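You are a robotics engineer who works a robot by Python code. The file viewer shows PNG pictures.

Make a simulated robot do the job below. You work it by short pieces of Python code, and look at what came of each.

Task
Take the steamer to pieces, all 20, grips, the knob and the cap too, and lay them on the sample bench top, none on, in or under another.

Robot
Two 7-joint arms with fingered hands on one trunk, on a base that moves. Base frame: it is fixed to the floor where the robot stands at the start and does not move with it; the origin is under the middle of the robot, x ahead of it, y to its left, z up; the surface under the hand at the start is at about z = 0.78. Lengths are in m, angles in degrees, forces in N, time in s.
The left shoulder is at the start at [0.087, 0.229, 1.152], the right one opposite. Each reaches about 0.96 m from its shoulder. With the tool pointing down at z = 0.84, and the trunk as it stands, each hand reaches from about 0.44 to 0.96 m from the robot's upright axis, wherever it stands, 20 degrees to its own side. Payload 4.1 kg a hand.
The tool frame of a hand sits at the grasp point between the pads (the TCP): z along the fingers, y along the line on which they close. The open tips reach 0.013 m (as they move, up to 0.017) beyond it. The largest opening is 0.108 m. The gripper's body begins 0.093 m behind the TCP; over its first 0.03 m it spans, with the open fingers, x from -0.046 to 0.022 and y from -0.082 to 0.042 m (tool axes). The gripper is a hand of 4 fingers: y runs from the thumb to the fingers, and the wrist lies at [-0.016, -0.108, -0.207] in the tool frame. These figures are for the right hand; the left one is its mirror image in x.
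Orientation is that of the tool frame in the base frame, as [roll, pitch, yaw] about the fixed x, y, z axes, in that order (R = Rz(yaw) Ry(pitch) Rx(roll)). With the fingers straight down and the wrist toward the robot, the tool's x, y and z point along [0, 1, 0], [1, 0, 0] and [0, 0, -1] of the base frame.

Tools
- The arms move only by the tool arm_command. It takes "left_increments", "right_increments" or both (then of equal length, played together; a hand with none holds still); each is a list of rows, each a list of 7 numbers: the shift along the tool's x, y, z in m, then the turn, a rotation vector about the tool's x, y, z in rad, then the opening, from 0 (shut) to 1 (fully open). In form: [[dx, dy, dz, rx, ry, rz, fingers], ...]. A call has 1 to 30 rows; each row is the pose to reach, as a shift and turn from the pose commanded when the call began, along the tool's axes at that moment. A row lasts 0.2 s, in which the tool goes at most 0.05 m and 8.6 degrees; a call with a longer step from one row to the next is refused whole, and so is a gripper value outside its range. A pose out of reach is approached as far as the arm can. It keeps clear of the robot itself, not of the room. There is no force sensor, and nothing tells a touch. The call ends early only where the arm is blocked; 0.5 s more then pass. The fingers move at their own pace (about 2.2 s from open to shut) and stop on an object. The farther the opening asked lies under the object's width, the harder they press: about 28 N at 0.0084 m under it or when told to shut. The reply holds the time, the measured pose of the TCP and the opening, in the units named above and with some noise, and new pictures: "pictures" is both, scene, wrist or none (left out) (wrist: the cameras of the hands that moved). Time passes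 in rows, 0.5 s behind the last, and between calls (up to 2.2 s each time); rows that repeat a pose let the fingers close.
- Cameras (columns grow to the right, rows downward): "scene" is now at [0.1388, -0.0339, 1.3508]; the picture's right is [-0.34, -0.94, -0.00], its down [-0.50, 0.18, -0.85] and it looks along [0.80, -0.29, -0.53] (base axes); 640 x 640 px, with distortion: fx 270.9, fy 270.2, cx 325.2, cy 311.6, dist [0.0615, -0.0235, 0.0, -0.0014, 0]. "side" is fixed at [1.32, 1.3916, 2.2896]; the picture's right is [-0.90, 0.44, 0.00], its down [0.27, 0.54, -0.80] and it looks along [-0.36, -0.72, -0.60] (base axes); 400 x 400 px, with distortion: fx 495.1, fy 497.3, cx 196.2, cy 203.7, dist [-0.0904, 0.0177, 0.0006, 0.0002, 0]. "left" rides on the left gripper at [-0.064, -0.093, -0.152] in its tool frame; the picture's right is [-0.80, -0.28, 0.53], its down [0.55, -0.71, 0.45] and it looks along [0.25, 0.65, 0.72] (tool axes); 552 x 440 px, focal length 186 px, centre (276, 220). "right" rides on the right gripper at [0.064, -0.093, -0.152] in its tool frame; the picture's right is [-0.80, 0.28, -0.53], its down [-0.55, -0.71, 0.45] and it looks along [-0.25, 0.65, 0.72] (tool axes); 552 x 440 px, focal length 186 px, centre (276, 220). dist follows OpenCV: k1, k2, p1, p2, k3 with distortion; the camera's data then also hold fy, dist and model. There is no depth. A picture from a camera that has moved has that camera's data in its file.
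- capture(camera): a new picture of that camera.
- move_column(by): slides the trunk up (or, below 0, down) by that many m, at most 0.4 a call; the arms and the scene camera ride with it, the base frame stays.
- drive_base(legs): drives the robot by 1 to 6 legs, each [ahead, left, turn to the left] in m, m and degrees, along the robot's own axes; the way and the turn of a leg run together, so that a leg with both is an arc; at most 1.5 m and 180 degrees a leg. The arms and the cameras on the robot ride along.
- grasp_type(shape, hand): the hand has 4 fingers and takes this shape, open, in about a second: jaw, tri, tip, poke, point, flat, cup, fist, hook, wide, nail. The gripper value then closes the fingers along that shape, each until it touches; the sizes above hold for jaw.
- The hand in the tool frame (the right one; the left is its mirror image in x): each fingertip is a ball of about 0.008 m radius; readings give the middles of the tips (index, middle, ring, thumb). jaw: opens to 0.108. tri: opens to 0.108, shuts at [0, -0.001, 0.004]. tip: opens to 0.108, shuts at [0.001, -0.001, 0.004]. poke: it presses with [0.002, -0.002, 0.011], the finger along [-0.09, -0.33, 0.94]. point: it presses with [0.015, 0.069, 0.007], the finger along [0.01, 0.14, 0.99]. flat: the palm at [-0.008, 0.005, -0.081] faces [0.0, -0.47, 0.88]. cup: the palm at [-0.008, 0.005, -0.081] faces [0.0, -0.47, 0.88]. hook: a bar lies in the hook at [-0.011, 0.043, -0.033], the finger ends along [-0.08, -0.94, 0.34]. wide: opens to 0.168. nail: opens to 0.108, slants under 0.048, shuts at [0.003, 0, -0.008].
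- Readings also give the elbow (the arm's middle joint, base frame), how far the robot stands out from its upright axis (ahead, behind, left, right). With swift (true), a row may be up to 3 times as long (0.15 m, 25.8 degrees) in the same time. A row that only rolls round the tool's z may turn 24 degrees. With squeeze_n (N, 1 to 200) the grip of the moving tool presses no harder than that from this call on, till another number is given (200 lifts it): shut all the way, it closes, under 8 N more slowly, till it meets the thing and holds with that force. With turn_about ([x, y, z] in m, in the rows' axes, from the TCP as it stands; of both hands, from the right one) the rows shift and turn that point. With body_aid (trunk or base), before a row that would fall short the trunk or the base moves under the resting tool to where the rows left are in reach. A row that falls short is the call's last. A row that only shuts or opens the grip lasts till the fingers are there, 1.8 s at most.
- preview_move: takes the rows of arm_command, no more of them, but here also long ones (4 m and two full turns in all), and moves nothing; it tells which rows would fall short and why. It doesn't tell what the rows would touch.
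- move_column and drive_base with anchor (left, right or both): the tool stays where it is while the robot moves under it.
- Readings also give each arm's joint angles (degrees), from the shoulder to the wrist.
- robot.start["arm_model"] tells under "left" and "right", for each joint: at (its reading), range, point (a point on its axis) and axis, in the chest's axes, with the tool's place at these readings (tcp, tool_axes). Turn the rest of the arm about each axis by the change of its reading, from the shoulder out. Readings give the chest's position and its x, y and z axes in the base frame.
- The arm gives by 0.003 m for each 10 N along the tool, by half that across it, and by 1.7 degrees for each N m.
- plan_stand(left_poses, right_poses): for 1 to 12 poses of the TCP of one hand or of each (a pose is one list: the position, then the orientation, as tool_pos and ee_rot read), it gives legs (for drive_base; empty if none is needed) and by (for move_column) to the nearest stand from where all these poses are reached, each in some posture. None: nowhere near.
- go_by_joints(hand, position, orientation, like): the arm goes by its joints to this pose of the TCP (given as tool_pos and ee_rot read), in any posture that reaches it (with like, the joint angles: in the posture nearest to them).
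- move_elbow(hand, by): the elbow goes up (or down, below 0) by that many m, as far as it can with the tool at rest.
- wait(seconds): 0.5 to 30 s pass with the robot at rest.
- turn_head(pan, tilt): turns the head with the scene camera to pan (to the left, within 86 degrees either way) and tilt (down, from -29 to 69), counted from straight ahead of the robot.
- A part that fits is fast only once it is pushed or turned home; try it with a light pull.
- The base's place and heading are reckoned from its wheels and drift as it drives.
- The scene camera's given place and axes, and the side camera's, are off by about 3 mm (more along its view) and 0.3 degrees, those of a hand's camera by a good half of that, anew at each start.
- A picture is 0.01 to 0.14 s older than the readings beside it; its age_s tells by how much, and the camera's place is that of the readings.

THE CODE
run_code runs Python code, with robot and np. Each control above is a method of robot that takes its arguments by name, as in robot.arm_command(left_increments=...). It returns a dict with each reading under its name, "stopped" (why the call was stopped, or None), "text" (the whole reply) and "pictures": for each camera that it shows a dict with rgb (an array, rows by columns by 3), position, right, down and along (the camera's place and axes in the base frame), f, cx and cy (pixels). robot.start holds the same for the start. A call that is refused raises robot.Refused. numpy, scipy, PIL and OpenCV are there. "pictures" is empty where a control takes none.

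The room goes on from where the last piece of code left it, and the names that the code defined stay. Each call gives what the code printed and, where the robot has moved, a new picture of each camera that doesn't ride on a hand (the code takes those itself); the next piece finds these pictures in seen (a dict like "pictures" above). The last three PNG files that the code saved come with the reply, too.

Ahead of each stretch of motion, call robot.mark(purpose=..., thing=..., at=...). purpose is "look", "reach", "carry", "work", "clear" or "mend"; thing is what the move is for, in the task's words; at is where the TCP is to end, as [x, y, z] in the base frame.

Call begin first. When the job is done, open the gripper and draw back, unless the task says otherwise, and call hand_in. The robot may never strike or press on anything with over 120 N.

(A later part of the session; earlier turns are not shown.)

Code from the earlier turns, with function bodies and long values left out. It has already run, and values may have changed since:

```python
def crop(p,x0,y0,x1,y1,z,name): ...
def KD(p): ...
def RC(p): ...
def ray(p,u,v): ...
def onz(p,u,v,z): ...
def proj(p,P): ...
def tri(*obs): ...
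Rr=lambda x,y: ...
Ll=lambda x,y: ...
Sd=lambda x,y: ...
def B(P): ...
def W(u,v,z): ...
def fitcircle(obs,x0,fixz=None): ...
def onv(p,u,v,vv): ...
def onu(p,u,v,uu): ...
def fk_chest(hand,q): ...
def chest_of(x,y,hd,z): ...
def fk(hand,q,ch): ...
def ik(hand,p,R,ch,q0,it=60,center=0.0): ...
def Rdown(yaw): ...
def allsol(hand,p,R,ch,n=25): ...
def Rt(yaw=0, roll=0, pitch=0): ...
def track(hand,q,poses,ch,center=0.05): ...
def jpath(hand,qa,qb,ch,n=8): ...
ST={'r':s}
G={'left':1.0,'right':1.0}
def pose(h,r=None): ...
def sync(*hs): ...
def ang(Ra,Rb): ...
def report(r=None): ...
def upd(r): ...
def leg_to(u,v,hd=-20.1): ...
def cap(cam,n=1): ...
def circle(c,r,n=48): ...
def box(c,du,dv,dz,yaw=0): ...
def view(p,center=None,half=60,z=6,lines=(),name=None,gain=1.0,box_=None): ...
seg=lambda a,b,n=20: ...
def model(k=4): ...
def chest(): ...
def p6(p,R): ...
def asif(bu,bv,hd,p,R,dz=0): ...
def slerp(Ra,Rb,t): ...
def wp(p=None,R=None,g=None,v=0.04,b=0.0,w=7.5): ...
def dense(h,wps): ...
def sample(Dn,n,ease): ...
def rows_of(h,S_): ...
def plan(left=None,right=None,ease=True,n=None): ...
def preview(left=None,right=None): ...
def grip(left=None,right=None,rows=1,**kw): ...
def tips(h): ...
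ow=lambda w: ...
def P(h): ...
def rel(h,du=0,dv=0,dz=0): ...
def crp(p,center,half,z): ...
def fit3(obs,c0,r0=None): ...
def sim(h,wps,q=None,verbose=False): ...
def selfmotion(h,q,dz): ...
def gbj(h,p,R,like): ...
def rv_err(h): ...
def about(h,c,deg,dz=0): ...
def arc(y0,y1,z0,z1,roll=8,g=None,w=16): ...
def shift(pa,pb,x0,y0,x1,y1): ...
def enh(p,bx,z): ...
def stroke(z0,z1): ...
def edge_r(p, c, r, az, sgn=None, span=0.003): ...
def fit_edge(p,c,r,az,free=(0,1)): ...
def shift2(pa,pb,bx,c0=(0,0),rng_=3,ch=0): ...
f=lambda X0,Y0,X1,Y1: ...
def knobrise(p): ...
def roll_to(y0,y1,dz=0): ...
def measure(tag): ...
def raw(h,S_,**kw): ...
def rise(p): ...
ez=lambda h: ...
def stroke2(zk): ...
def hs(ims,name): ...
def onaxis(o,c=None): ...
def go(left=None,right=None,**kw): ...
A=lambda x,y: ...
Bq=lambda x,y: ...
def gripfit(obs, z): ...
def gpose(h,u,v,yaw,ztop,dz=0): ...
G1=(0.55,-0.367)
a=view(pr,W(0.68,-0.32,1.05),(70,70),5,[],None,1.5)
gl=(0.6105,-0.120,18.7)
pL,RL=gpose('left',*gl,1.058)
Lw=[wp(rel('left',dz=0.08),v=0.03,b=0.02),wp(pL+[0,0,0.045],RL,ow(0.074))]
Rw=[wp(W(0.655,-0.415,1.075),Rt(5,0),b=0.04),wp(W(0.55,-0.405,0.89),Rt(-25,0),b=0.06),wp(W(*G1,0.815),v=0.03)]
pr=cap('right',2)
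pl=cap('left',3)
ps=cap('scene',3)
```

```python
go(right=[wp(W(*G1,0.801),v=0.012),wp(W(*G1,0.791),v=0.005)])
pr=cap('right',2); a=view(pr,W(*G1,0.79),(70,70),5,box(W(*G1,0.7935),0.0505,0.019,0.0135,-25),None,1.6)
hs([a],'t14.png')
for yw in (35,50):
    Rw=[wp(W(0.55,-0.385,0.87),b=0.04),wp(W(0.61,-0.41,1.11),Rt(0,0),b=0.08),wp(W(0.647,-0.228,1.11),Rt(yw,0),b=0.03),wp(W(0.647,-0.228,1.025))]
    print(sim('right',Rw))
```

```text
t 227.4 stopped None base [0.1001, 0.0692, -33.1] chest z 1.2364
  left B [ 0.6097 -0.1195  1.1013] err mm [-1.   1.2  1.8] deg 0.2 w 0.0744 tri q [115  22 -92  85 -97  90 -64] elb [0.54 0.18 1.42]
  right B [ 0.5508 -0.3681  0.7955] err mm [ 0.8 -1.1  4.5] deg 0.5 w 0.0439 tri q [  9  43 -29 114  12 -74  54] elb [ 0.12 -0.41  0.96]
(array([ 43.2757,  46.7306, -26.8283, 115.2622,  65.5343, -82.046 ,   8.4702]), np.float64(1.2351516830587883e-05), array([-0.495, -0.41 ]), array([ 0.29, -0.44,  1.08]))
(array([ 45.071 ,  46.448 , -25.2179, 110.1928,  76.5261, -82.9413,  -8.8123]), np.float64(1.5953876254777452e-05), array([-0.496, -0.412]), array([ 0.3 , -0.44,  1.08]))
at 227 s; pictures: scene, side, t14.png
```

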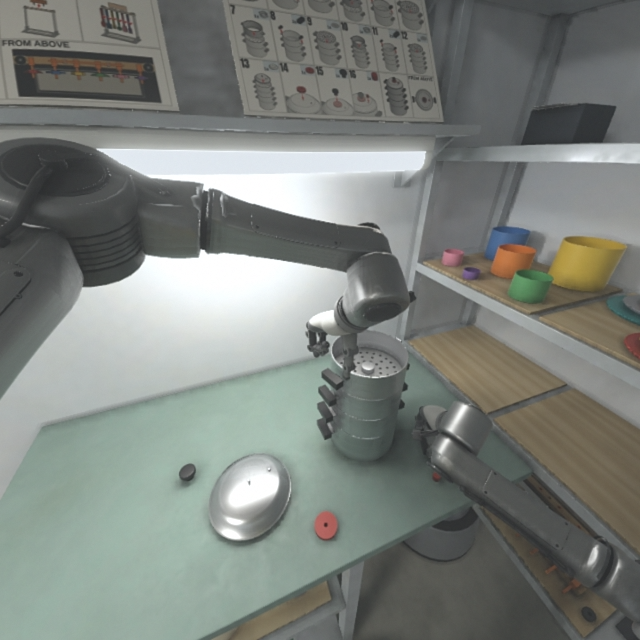

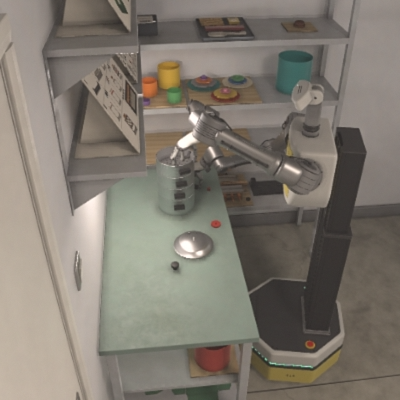

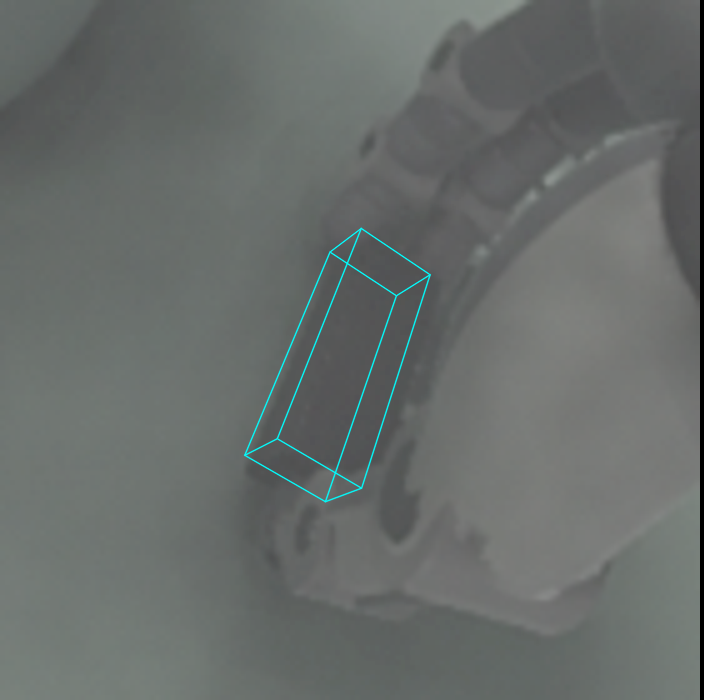

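```python
robot.mark(purpose='clear',thing='the top right grip',at=W(0.55,-0.385,0.87).tolist())
go(right=[wp(rel('right',dz=0.004),g=ow(0.068))],n=3,quiet=True)
robot.mark(purpose='reach',thing="the top plate's knob (right hand), the top left grip (left hand)",at=W(0.647,-0.228,1.025).tolist())
gl=(0.6115,-0.119,18.7); pL,RL=gpose('left',*gl,1.058,-0.0015)
Rw=[wp(W(0.55,-0.385,0.87),b=0.04),wp(W(0.61,-0.41,1.11),Rt(0,0),ow(0.05),b=0.08),wp(W(0.647,-0.228,1.105),Rt(45,0),b=0.03),wp(W(0.647,-0.228,1.06),v=0.03)]
go([wp(pL,v=0.012)],Rw)
pr=cap('right',3); pl=cap('left',2); ps=cap('scene',3)
L=[circle(W(0.647,-0.228,1.0245),0.0155),circle(W(0.647,-0.228,1.07),0.089)]
hs([view(pr,W(0.647,-0.228,1.03),(60,60),6,L+list(tips('right')),None,1.0),view(pl,W(*gl[:2],1.05),(60,60),6,[],None,1.4),view(ps,W(0.52,-0.35,0.79),(35,35),6,[],None,1.4)],'t15.png')
print(B(pr['position']),B(pl['position']))
```

```text
t 233.9 stopped None base [0.1, 0.0692, -33.1] chest z 1.2353
  left B [ 0.6103 -0.1203  1.0552] err mm [-1.4 -0.5  2.2] deg 0.2 w 0.0744 tri q [ 112   20  -95   86 -100   88  -60] elb [0.55 0.17 1.39]
  right B [ 0.6471 -0.2279  1.0606] err mm [0.1 0.1 0.6] deg 0.1 w 0.0499 tri q [ 48  48 -24 114  76 -85   0] elb [ 0.31 -0.45  1.1 ]
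[ 0.5348 -0.2482  1.2141] [ 0.5429 -0.2107  1.2059]
at 234 s; pictures: scene, side, t15.png
```

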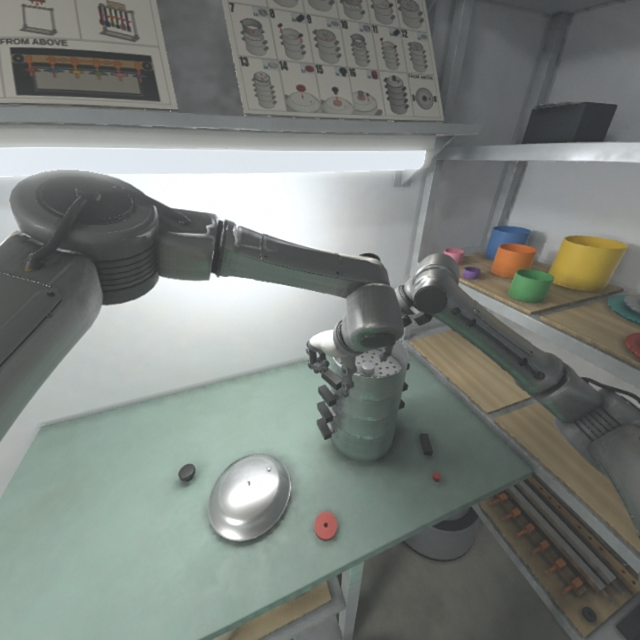

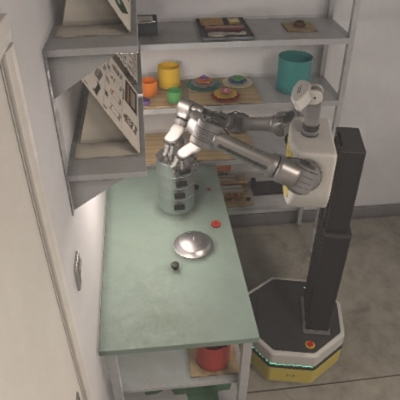

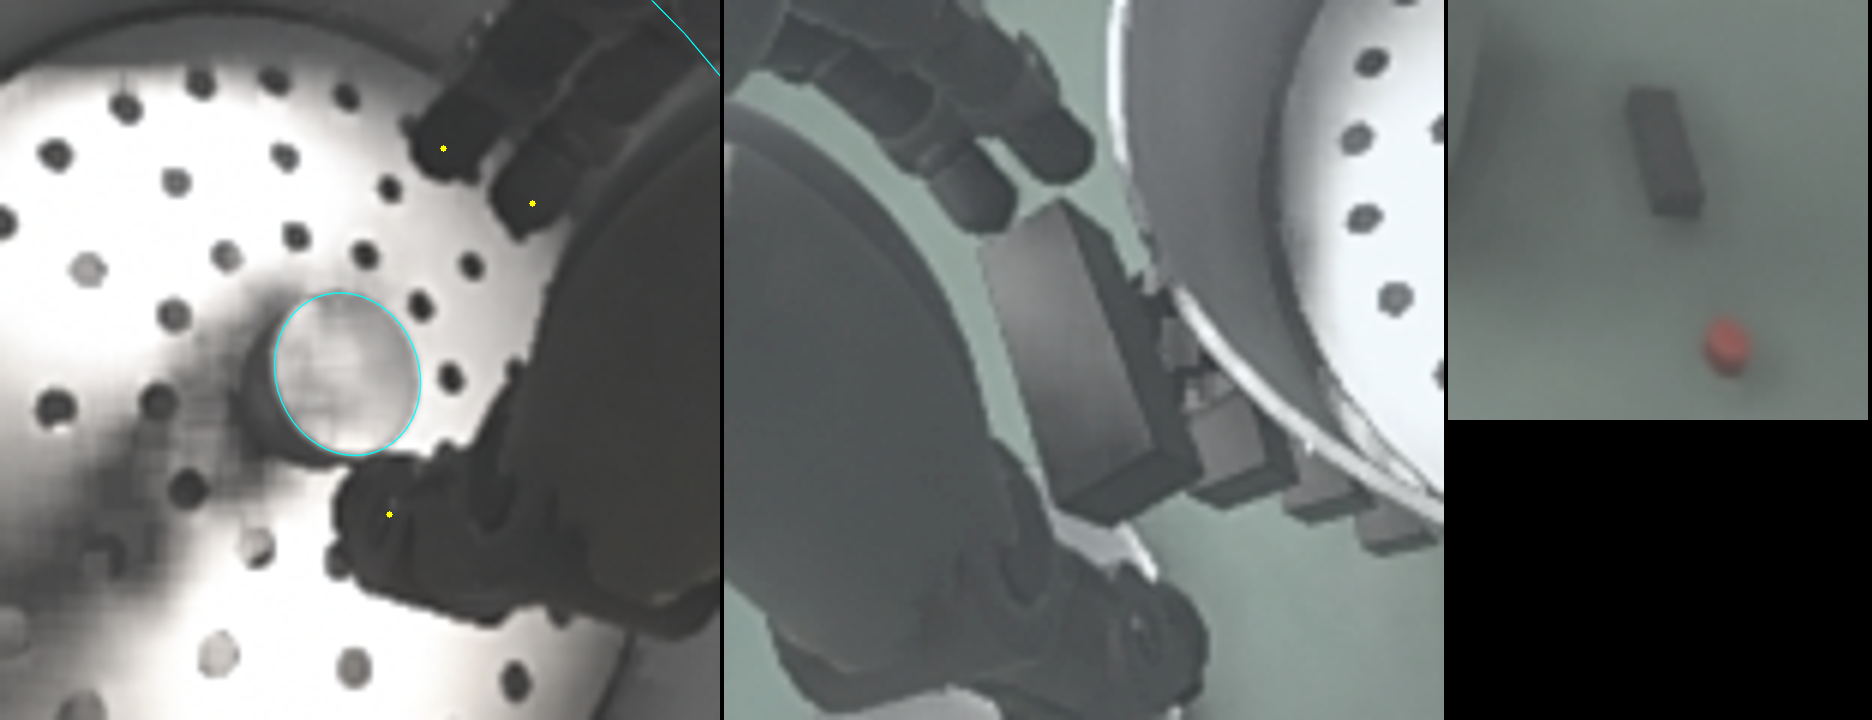

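```python
go([wp(rel('left',0.001,0.0005,-0.001),g=ow(0.066))],[wp(W(0.647,-0.228,1.0245),g=ow(0.044),v=0.014)])
grip(0,0,squeeze_n=16)
print(ST['r']['left_fingertips'],ST['r']['right_fingertips'])
pr=cap('right',2); pl=cap('left',2)
hs([view(pr,W(0.647,-0.228,1.02),(60,60),6,[],None,1.2),view(pl,W(*gl[:2],1.05),(60,60),6,[],None,1.4)],'t16.png')
```

```text
t 235.1 stopped None base [0.1001, 0.0692, -33.1] chest z 1.2371
  left B [ 0.6107 -0.1193  1.0532] err mm [-2.1 -0.   1.2] deg 0.2 w 0.0667 tri q [ 111   20  -95   86 -100   88  -60] elb [0.55 0.17 1.39]
  right B [ 0.6468 -0.2283  1.026 ] err mm [-0.2 -0.3  1.5] deg 0.1 w 0.0432 tri q [ 44  47 -25 114  73 -83  -2] elb [ 0.3  -0.44  1.08]
t 236.4 stopped None base [0.1001, 0.0692, -33.1] chest z 1.237
  left B [ 0.6108 -0.1192  1.053 ] err mm [-2.   0.1  1. ] deg 0.2 w 0.0479 tri q [ 111   20  -95   86 -100   88  -60] elb [0.55 0.16 1.39]
  right B [ 0.647  -0.2279  1.0263] err mm [0.  0.1 1.8] deg 0.1 w 0.0231 tri q [ 44  47 -25 114  73 -83  -2] elb [ 0.3  -0.44  1.08]
[[-0.0089, 0.0313, 0.0033], [0.0092, 0.031, 0.0052], [0.0272, -0.0079, -0.0615], [0.0037, -0.0323, 0.0025]] [[0.0102, 0.0178, 0.0052], [-0.0095, 0.0185, 0.0035], [-0.0275, -0.0066, -0.061], [-0.0009, -0.0231, 0.0032]]
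at 236 s; pictures: scene, side, t16.png
```

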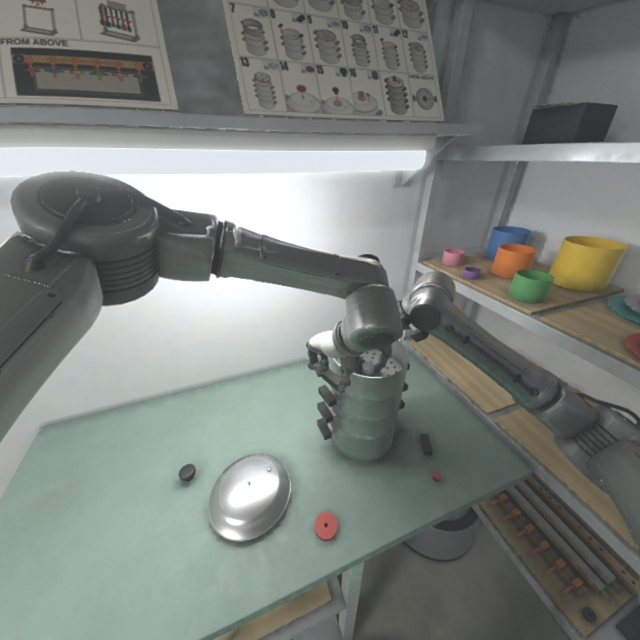

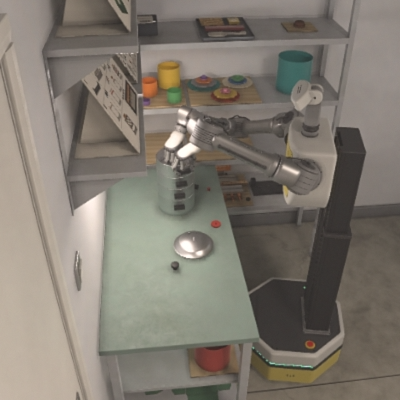

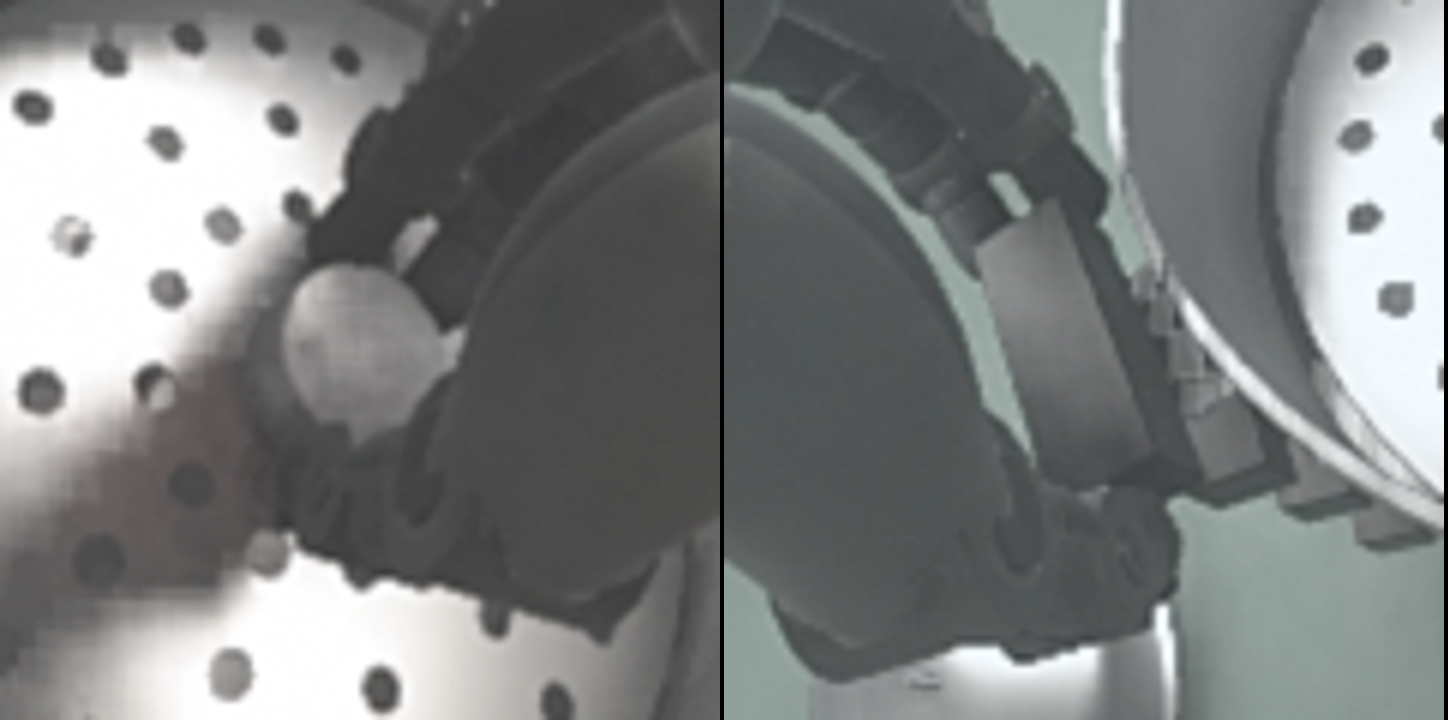

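```python
robot.mark(purpose='work',thing='pull the top left grip off',at=rel('left',dz=0.025).tolist())
go(right=[wp(rel('right',dz=-0.005),v=0.003)])
go([wp(rel('left',dz=0.008),v=0.003),wp(rel('left',dz=0.024),v=0.008)])
print(ST['r']['left_fingertips'],ST['r']['right_fingertips'])
pr=cap('right',2); pl=cap('left',2); ps=cap('scene',4)
hs([view(pr,W(0.647,-0.228,1.02),(60,60),5,[],None,1.2),view(pl,W(*gl[:2],1.06),(70,70),6,[],None,1.4)],'t17.png')
L=[seg(W(0.4,-0.58,0.78),W(1.0,-0.58,0.78)),seg(W(0.4,-0.58,0.78),W(0.4,0.0,0.78)),circle(W(0.50,-0.485,0.78),0.087),circle(W(0.69,-0.485,0.78),0.087)]
view(ps,box_=(400,380,560,540),z=6,lines=L,name='t18.png',gain=1.3);
```

```text
t 237.3 stopped None base [0.1, 0.0692, -33.1] chest z 1.2356
  left B [ 0.6106 -0.1191  1.0531] err mm [-2.1  0.1  1.1] deg 0.2 w 0.0467 tri q [ 111   20  -95   86 -100   88  -60] elb [0.55 0.16 1.39]
  right B [ 0.6482 -0.2272  1.0261] err mm [1.2 0.8 6.6] deg 0.4 w 0.022 tri q [ 44  46 -25 114  72 -83  -2] elb [ 0.3  -0.44  1.08]
t 239.0 stopped None base [0.1001, 0.0692, -33.1] chest z 1.2355
  left B [ 0.6107 -0.1189  1.0779] err mm [-2.   0.4  1.9] deg 0.3 w 0.0453 tri q [113  21 -94  86 -98  89 -62] elb [0.55 0.17 1.4 ]
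  right B [ 0.6483 -0.2271  1.026 ] err mm [1.3 0.9 6.5] deg 0.4 w 0.0212 tri q [ 44  46 -25 113  72 -83  -2] elb [ 0.3  -0.44  1.08]
[[-0.0095, 0.0318, 0.0043], [0.0092, 0.031, 0.0052], [0.027, -0.004, -0.0713], [0.0037, -0.0323, 0.0025]] [[0.0103, 0.0164, 0.0044], [-0.0105, 0.0169, 0.0044], [-0.0268, -0.0045, -0.0704], [-0.0009, -0.0231, 0.0032]]
t18.png origin 400 380 zoom 6
at 239 s; pictures: scene, side, t17.png, t18.png
```

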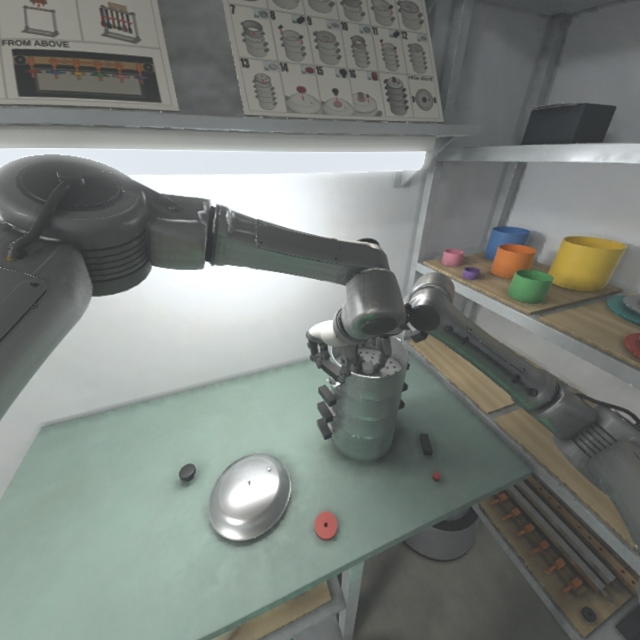

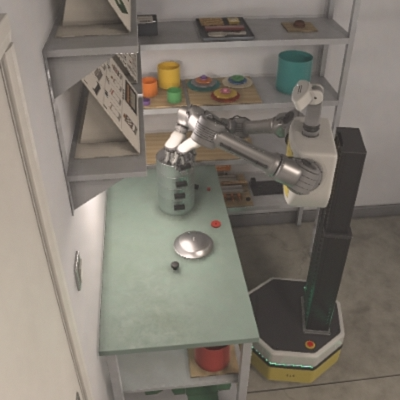

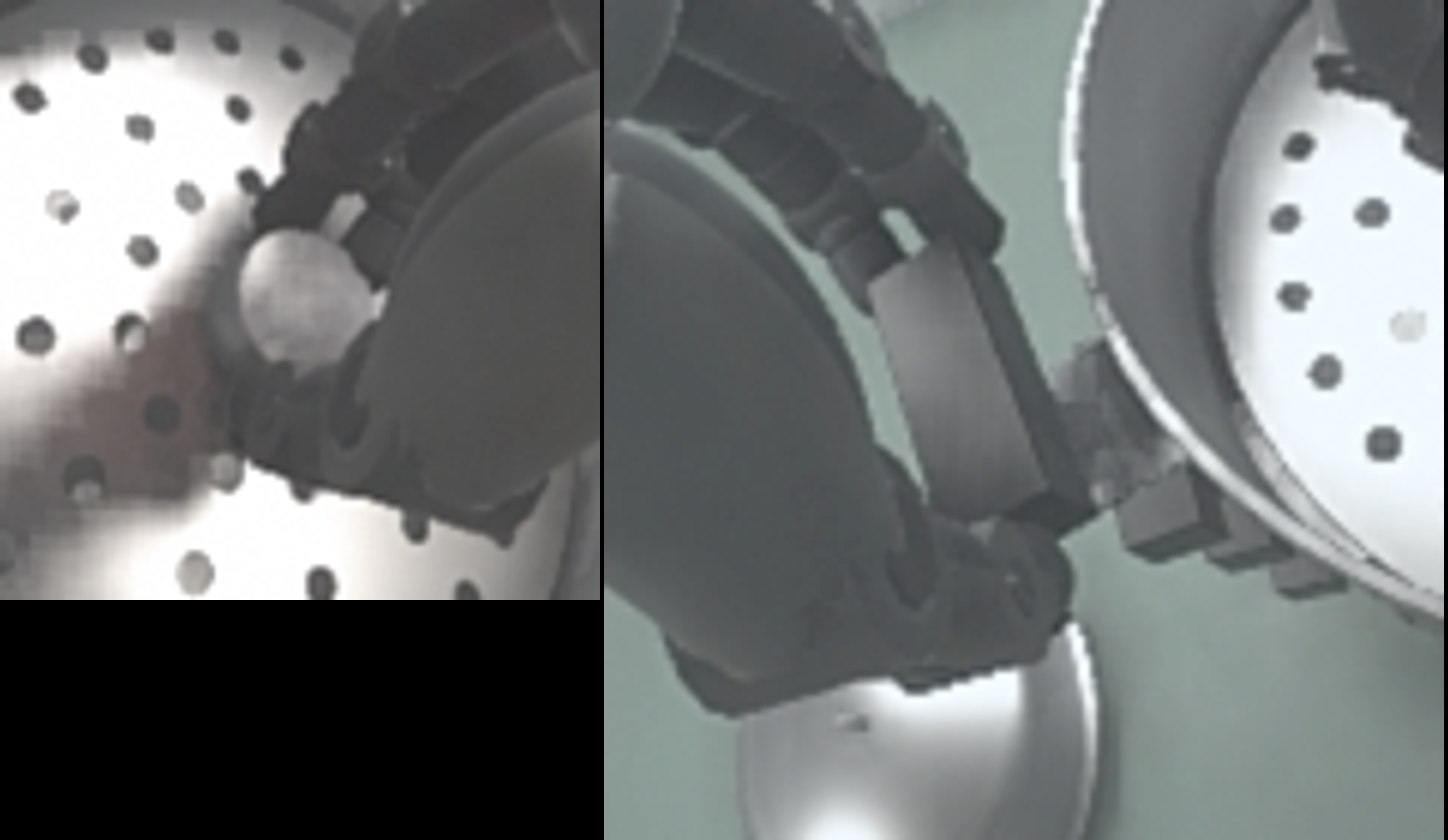

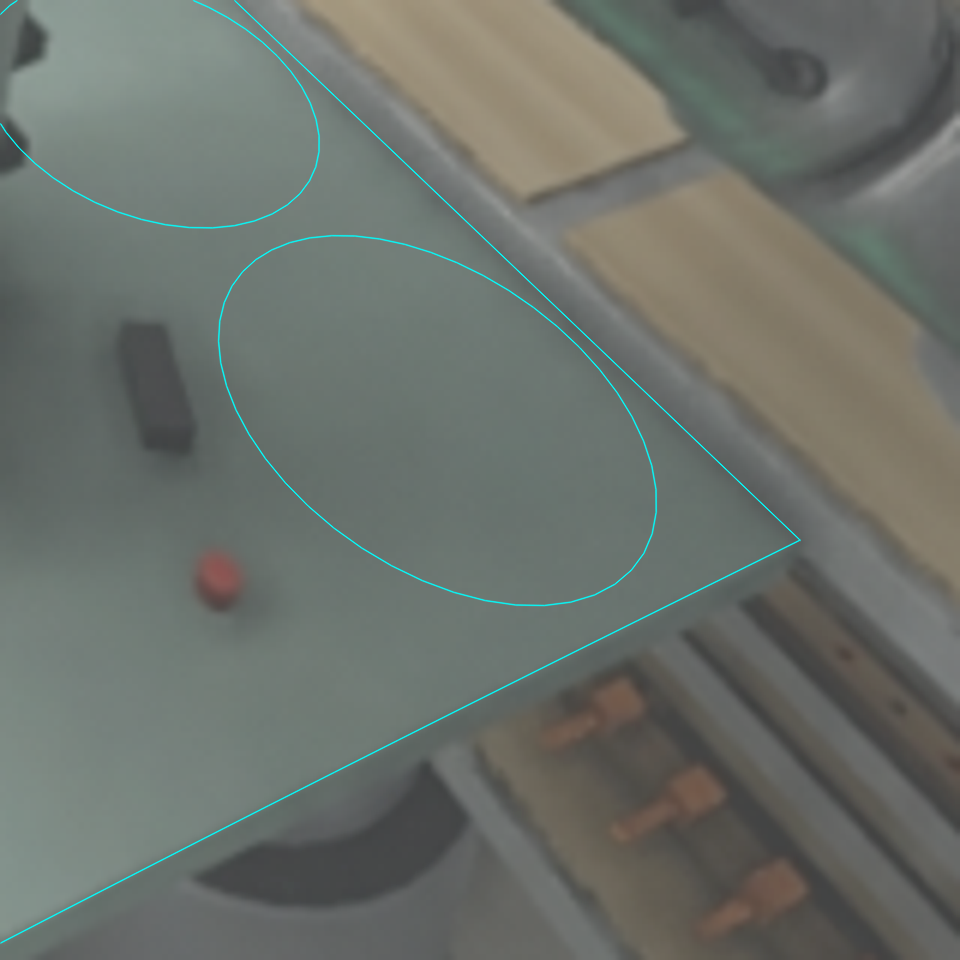

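```python
LG=[(0.755,0.15),(0.755,0.10),(0.755,0.05),(0.735,-0.03)]
robot.mark(purpose='carry',thing='the top left grip (left hand), the top plate (right hand)',at=W(*LG[0],0.795).tolist())
Lw=[wp(W(0.63,-0.02,1.08),Rt(8,0),b=0.06),wp(W(*LG[0],0.85),Rt(0,0),b=0.03),wp(W(*LG[0],0.803),v=0.02)]
Rw=[wp(rel('right',dz=0.012),v=0.004),wp(W(0.647,-0.228,1.112),v=0.011)]
go(Lw,Rw)
print(ST['r']['right_fingertips'])
pr=cap('right',2); pl=cap('left',2); ps=cap('scene',3)
L=[circle(W(0.647,-0.228,1.098),0.084)]
hs([view(pr,W(0.647,-0.228,1.10),(120,120),3,L,None,1.2),view(ps,W(0.647,-0.228,1.08),(60,60),6,L,None,1.1),view(pl,W(*LG[0],0.79),(60,60),4,[],None,1.4)],'t19.png')
```

```text
t 243.1 stopped None base [0.1001, 0.0692, -33.1] chest z 1.2358
  left B [0.7558 0.1474 0.8036] err mm [ 0.8 -2.6  0.6] deg 0.2 w 0.0421 tri q [  83   47 -110   92 -136   52  -76] elb [0.59 0.39 1.25]
  right B [ 0.6472 -0.2269  1.1138] err mm [0.2 1.1 1.8] deg 0.1 w 0.0204 tri q [ 53  49 -22 113  80 -89   2] elb [ 0.32 -0.45  1.13]
[[0.0102, 0.0175, 0.0051], [-0.0089, 0.0174, 0.0044], [-0.0268, -0.0045, -0.0704], [-0.001, -0.0223, 0.0035]]
at 243 s; pictures: scene, side, t19.png
```

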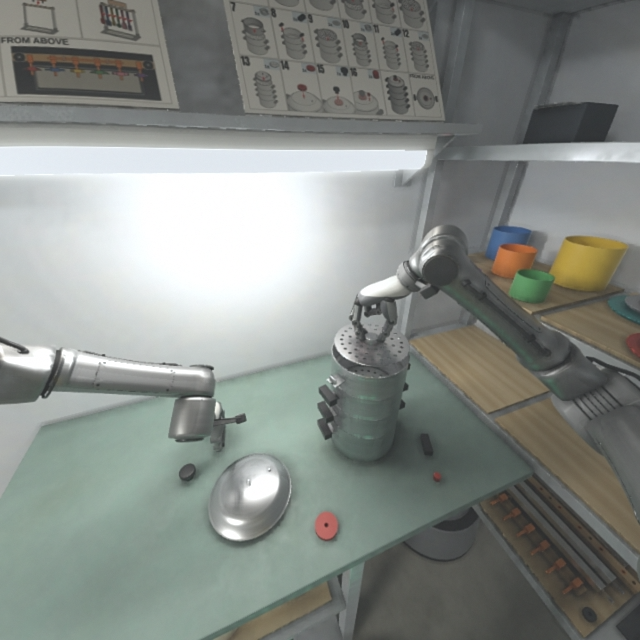

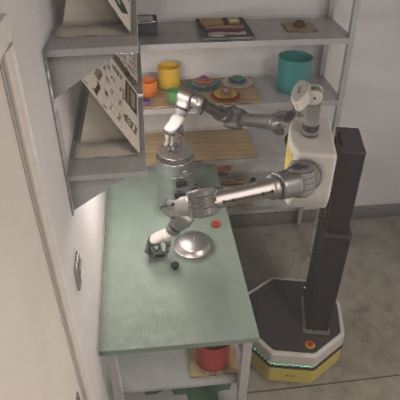

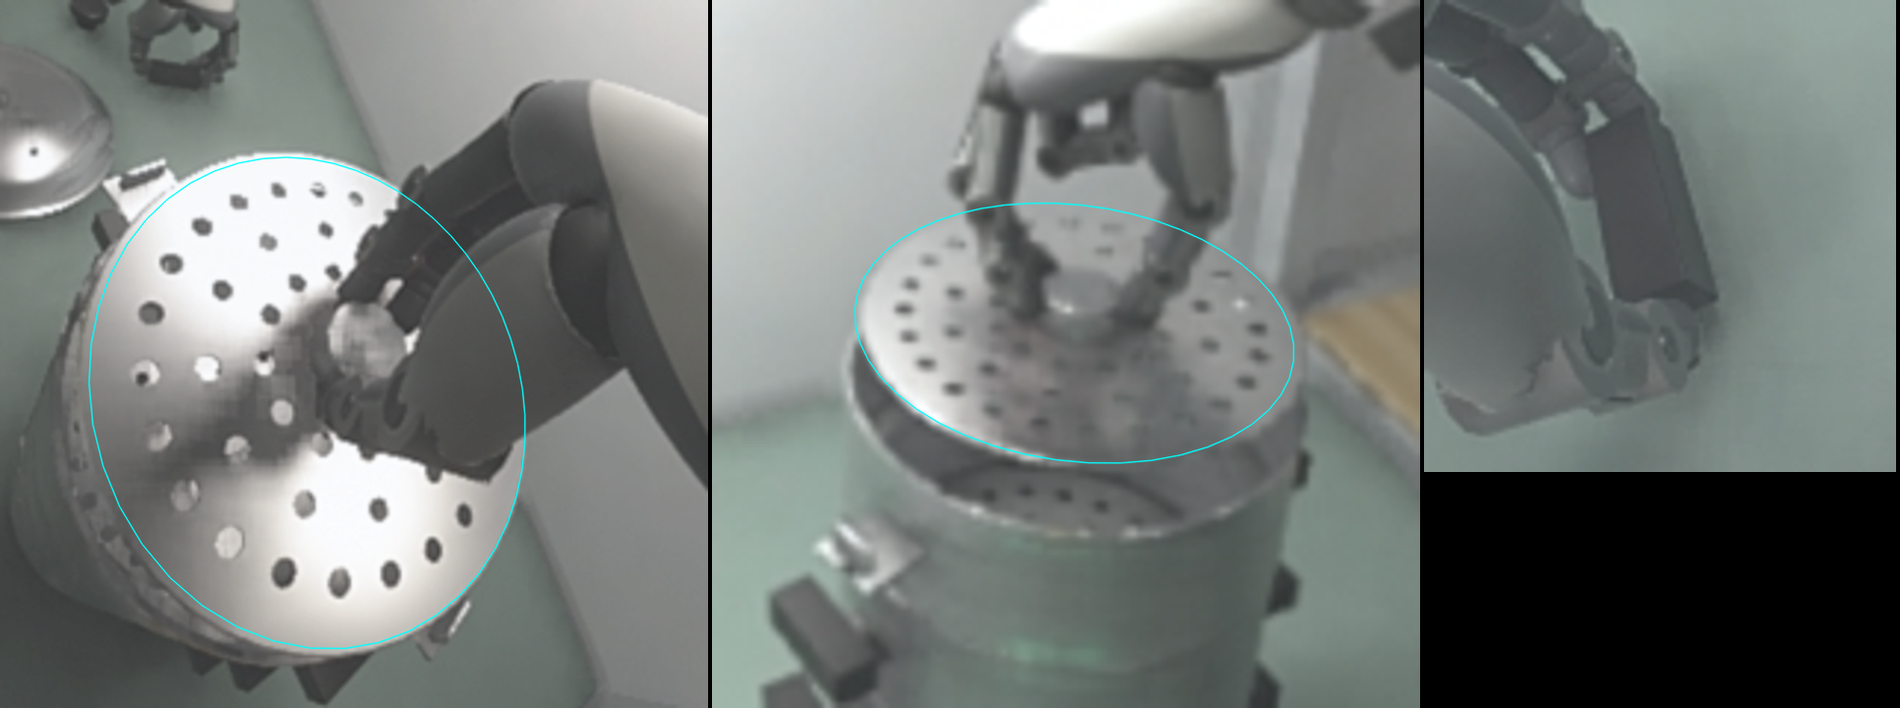

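```python
PL=[(0.50,-0.48),(0.69,-0.48),(0.86,-0.27),(0.875,-0.06)]
robot.mark(purpose='carry',thing='the top left grip (left hand), the top plate (right hand)',at=W(*PL[0],0.797).tolist())
go([wp(W(*LG[0],0.7945),v=0.005)],quiet=False)
Rw=[wp(W(0.63,-0.46,1.112),Rt(0,0),b=0.06,v=0.035),wp(W(*PL[0],0.86),Rt(-25,0),b=0.03,v=0.035),wp(W(*PL[0],0.812),v=0.02)]
print(sim('right',Rw))
go([wp(rel('left',dz=0.001),g=ow(0.07))],n=3,quiet=True)
go([wp(rel('left',dz=0.06),v=0.02)],Rw)
pr=cap('right',2); pl=cap('left',2); ps=cap('scene',3)
L=[circle(W(*PL[0],0.78),0.084)]
hs([view(pr,W(*PL[0],0.79),(130,130),3,L,None,1.2),view(ps,W(*PL[0],0.79),(70,60),5,L,None,1.3),view(pl,W(*LG[0],0.79),(60,60),4,[],None,1.4)],'t20.png')
```

```text
t 244.0 stopped None base [0.1001, 0.0692, -33.1] chest z 1.2358
  left B [0.7553 0.1468 0.7944] err mm [ 0.3 -3.2 -0.1] deg 0.2 w 0.0424 tri q [  82   46 -110   91 -137   51  -75] elb [0.59 0.39 1.25]
  right B [ 0.6473 -0.2268  1.1138] err mm [0.3 1.2 1.8] deg 0.1 w 0.0204 tri q [ 53  49 -22 113  80 -89   2] elb [ 0.32 -0.45  1.13]
(array([  0.6607,  50.4562, -14.1045, 112.4247,  24.8084, -65.8003,  42.5687]), np.float64(0.00018812153819134026), array([-0.506, -0.471]), array([ 0.06, -0.44,  0.99]))
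Traceback (most recent call last):
  File "code79", line 8, in <module>
    go([wp(rel('left',dz=0.06),v=0.02)],Rw)
    ~~^^^^^^^^^^^^^^^^^^^^^^^^^^^^^^^^^^^^^
  File "code65", line 6, in go
    if mv[0]<-0.505 or mv[1]<-0.52: raise RuntimeError('near shelf %s'%mv)
                                    ^^^^^^^^^^^^^^^^^^^^^^^^^^^^^^^^^^^^^^
RuntimeError: near shelf [-0.506 -0.471]
at 247 s; pictures: scene, side
```

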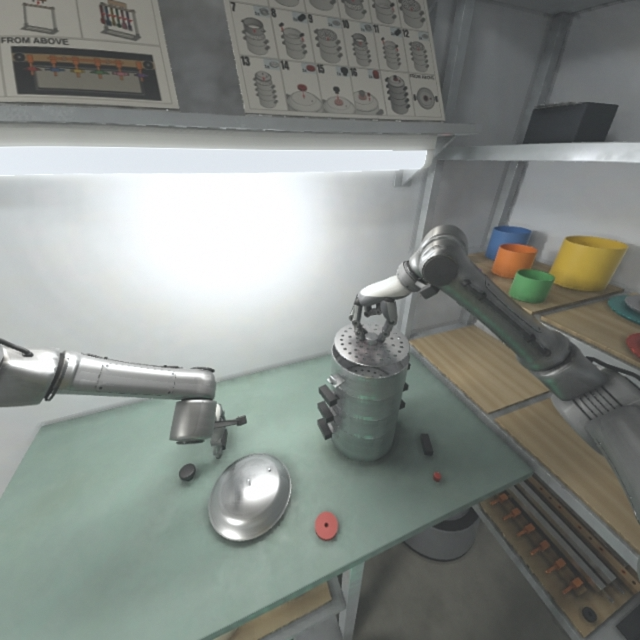

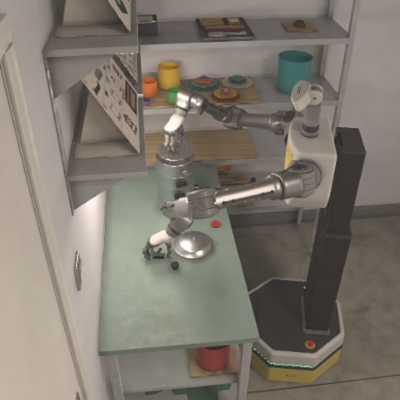

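```python
for via,yw in (((0.63,-0.46),0),((0.66,-0.45),-25),((0.68,-0.45),-10),((0.62,-0.44),-30),((0.68,-0.45),20)):
    Rw=[wp(W(*via,1.112),Rt(yw,0),b=0.06,v=0.035),wp(W(*PL[0],0.86),Rt(-25,0),b=0.03,v=0.035),wp(W(*PL[0],0.812),v=0.02)]
    print(via,yw,sim('right',Rw))
Rw=[wp(W(0.66,-0.45,1.112),Rt(-10,0),b=0.06,v=0.035),wp(W(*PL[0],0.86),Rt(-25,0),b=0.03,v=0.035),wp(W(*PL[0],0.812),v=0.02)]
q0,_,el=selfmotion('right',ST['r']['right_joint angles'],-0.04); print(q0.round(),el,sim('right',Rw,q0))
```

```text
(0.63, -0.46) 0 (array([  0.6779,  50.5032, -14.1583, 112.4202,  24.8125, -65.7794,  42.6241]), np.float64(0.00018804672085632446), array([-0.506, -0.471]), array([ 0.06, -0.44,  0.99]))
(0.66, -0.45) -25 (array([  1.1973,  54.4416, -17.8152, 112.5356,  25.2699, -63.3258,  46.9686]), np.float64(0.00019248443047358853), array([-0.496, -0.449]), array([ 0.05, -0.46,  1.01]))
(0.68, -0.45) -10 (array([  0.9126,  52.5913, -16.0654, 112.4848,  25.0813, -64.4896,  44.9147]), np.float64(0.00019882869938350626), array([-0.495, -0.449]), array([ 0.06, -0.45,  1.  ]))
(0.62, -0.44) -30 (array([  1.2895,  54.9544, -18.3117, 112.5493,  25.3132, -63.0001,  47.5425]), np.float64(0.00019556258483349398), array([-0.5  , -0.449]), array([ 0.05, -0.46,  1.01]))
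(0.68, -0.45) 20 (array([  0.5987,  49.5579, -13.3159, 112.3905,  24.6709, -66.356 ,  41.5947]), np.float64(0.00019619518950865213), array([-0.499, -0.493]), array([ 0.06, -0.44,  0.98]))
[  50.   39.  -12.  113.   73. -101.   -0.] [ 0.35 -0.41  1.09] (array([  0.7773,  38.6397,  -4.1927, 111.949 ,  22.245 , -72.6442,  29.8881]), np.float64(0.00016957366891419835), array([-0.457, -0.449]), array([ 0.07, -0.39,  0.94]))
at 247 s; pictures: none, as the robot has not moved
```

```python
upd(robot.move_elbow(hand='right',by=-0.03)); report()
go([wp(rel('left',dz=0.06),v=0.02)],Rw)
pr=cap('right',2); pl=cap('left',2); ps=cap('scene',3)
L=[circle(W(*PL[0],0.78),0.084)]
hs([view(pr,W(*PL[0],0.79),(130,130),3,L,None,1.2),view(ps,W(*PL[0],0.79),(70,60),5,L,None,1.3),view(pl,W(*LG[0],0.79),(60,60),4,[],None,1.4)],'t20.png')
```

```text
t 248.4 stopped None base [0.1, 0.0692, -33.1] chest z 1.2361
  left B [0.7554 0.1484 0.7968] err mm [ 0.4 -1.6  1.3] deg 0.3 w 0.0692 tri q [  83   46 -110   91 -137   51  -75] elb [0.59 0.39 1.25]
  right B [ 0.647  -0.2269  1.1138] err mm [-0.   1.1  1.8] deg 0.1 w 0.0198 tri q [ 51  44 -16 113  76 -95   1] elb [ 0.34 -0.42  1.11]
t 252.7 stopped None base [0.1, 0.0692, -33.1] chest z 1.2373
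  left B [0.7555 0.149  0.8565] err mm [ 0.5 -1.   1. ] deg 0.3 w 0.0692 tri q [  89   50 -110   96 -131   52  -78] elb [0.59 0.4  1.29]
  right B [ 0.5014 -0.4808  0.8128] err mm [ 1.4 -0.8  0.8] deg 0.4 w 0.0198 tri q [  0  45  -9 113  24 -70  36] elb [ 0.06 -0.42  0.96]
at 253 s; pictures: scene, side, t20.png
```

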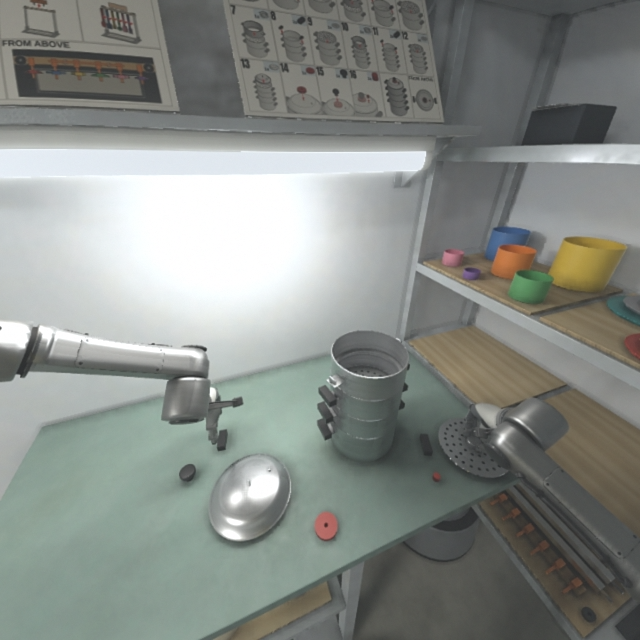

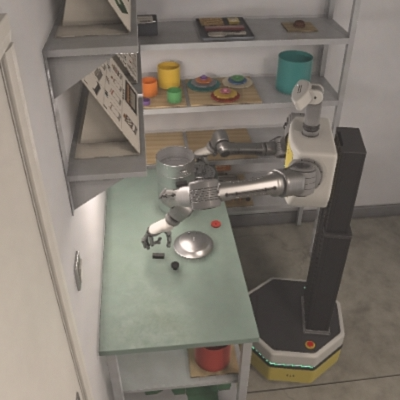

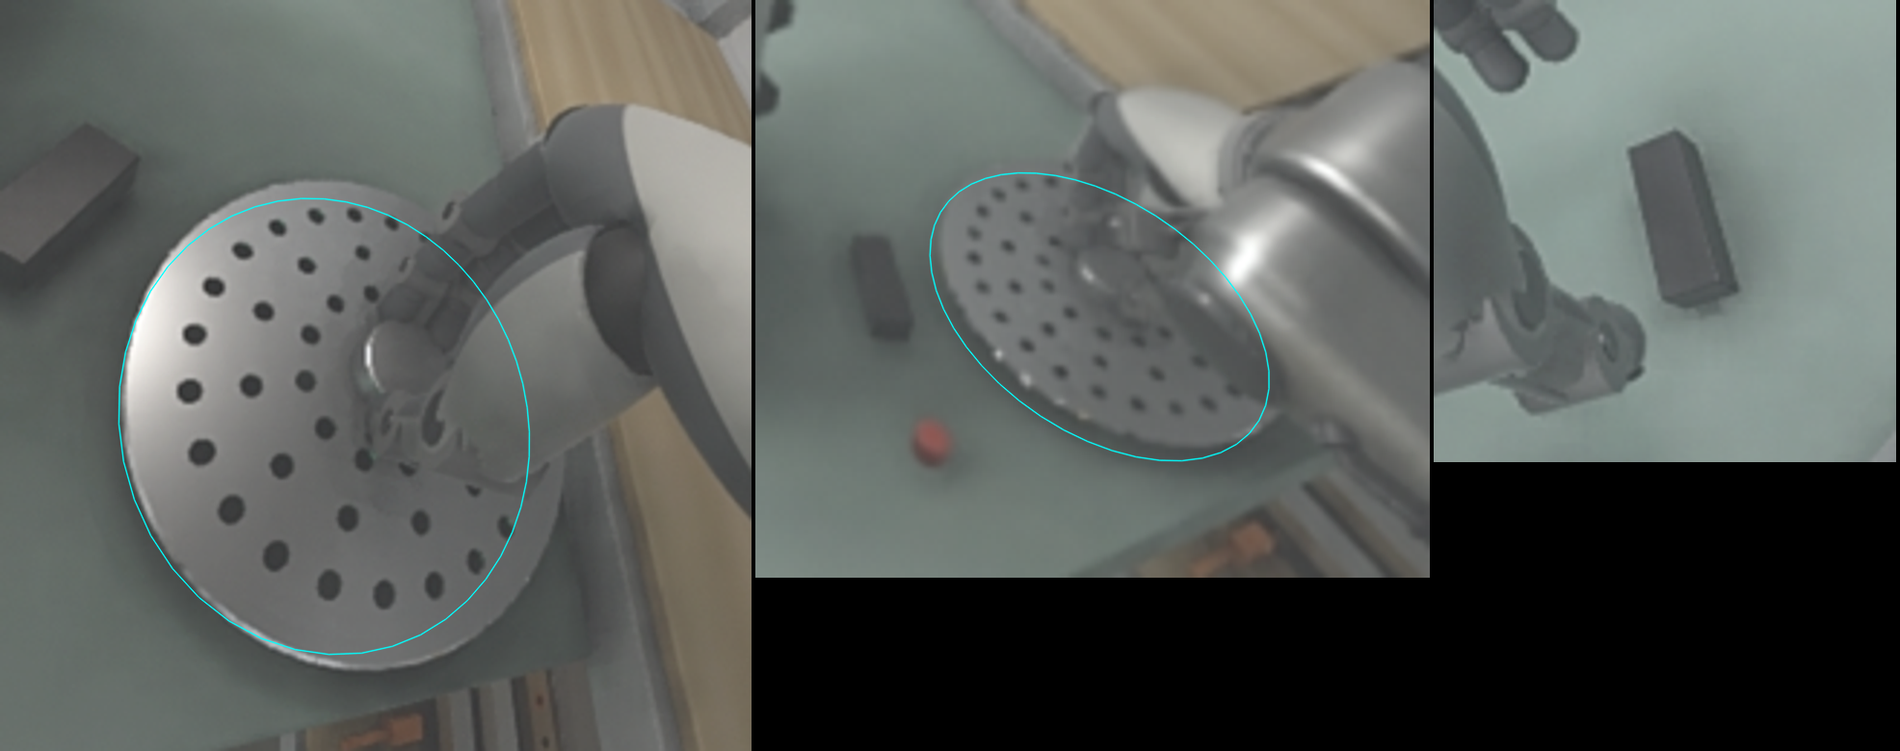

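```python
import inspect
report()
print(P('right'),P('left'),G)
s=cap('scene',3); r_=cap('right',3); l_=cap('left',3); sd=cap('side',3)
from PIL import Image
Image.fromarray(s['rgb']).resize((1280,1280),Image.LANCZOS).save('s.png')
Image.fromarray(r_['rgb']).resize((1104,880),Image.LANCZOS).save('r.png')
```

```text
<lambda> (w)
<lambda> (a, b, n=20)
t 252.7 stopped None base [0.1, 0.0692, -33.1] chest z 1.2373
  left B [0.7555 0.149  0.8565] err mm [ 0.5 -1.   1. ] deg 0.3 w 0.0692 tri q [  89   50 -110   96 -131   52  -78] elb [0.59 0.4  1.29]
  right B [ 0.5014 -0.4808  0.8128] err mm [ 1.4 -0.8  0.8] deg 0.4 w 0.0198 tri q [  0  45  -9 113  24 -70  36] elb [ 0.06 -0.42  0.96]
[ 0.3046 -0.6226  0.812 ] [ 0.7606 -0.1186  0.8555] {'left': np.float64(0.6481481481481483), 'right': np.float64(0.0)}
at 253 s; pictures: s.png, r.png
```

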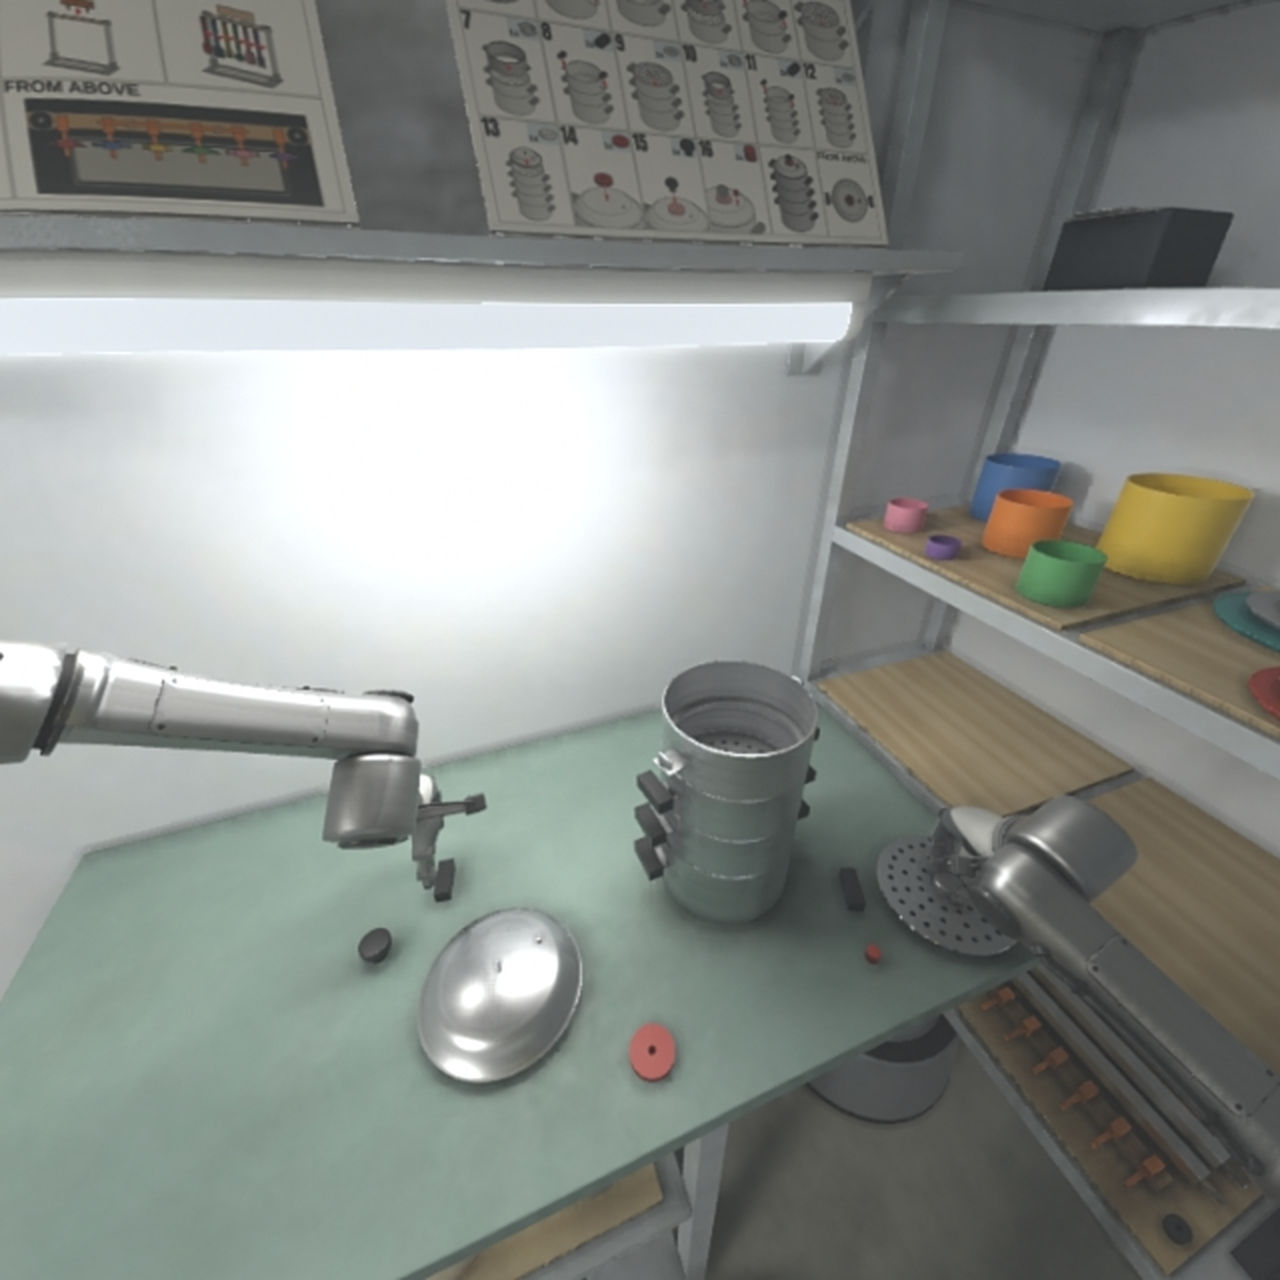

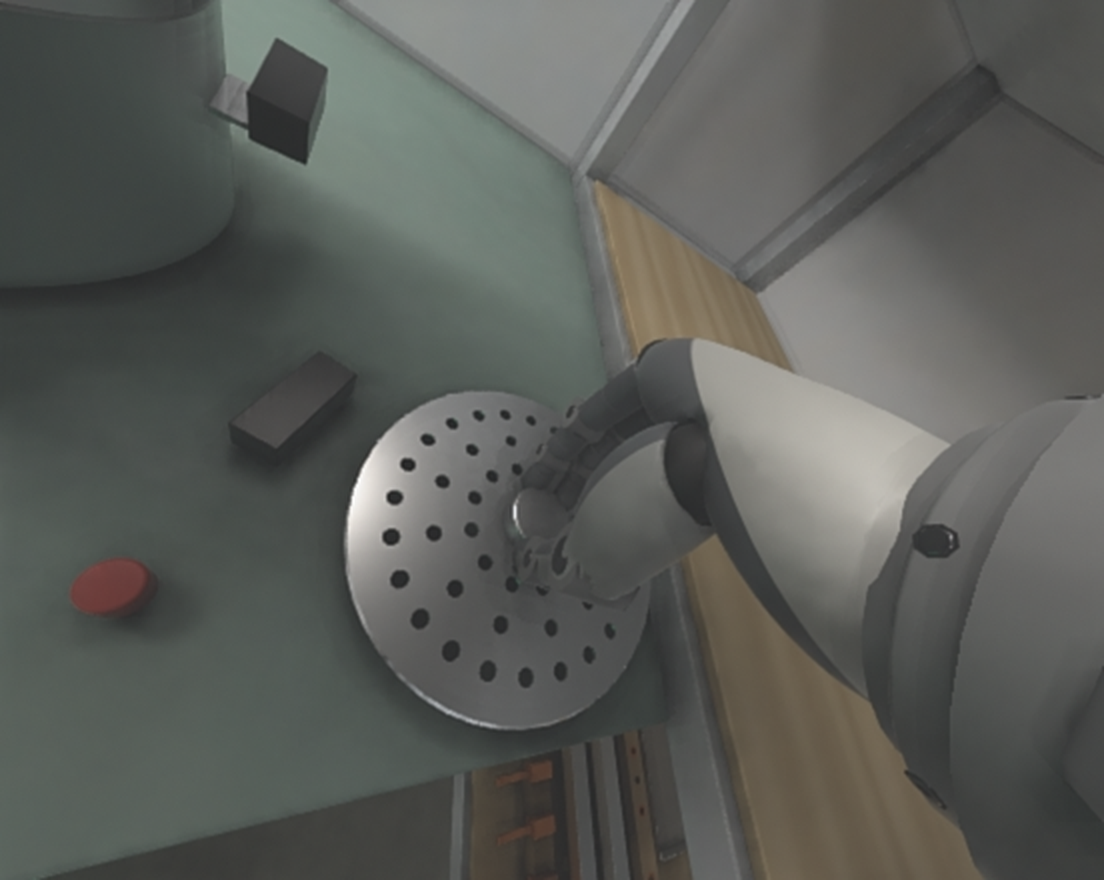

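```python
print(ow(0.05),ow(0.108))
```

```text
0.462962962962963 1.0
at 253 s; pictures: none, as the robot has not moved
```

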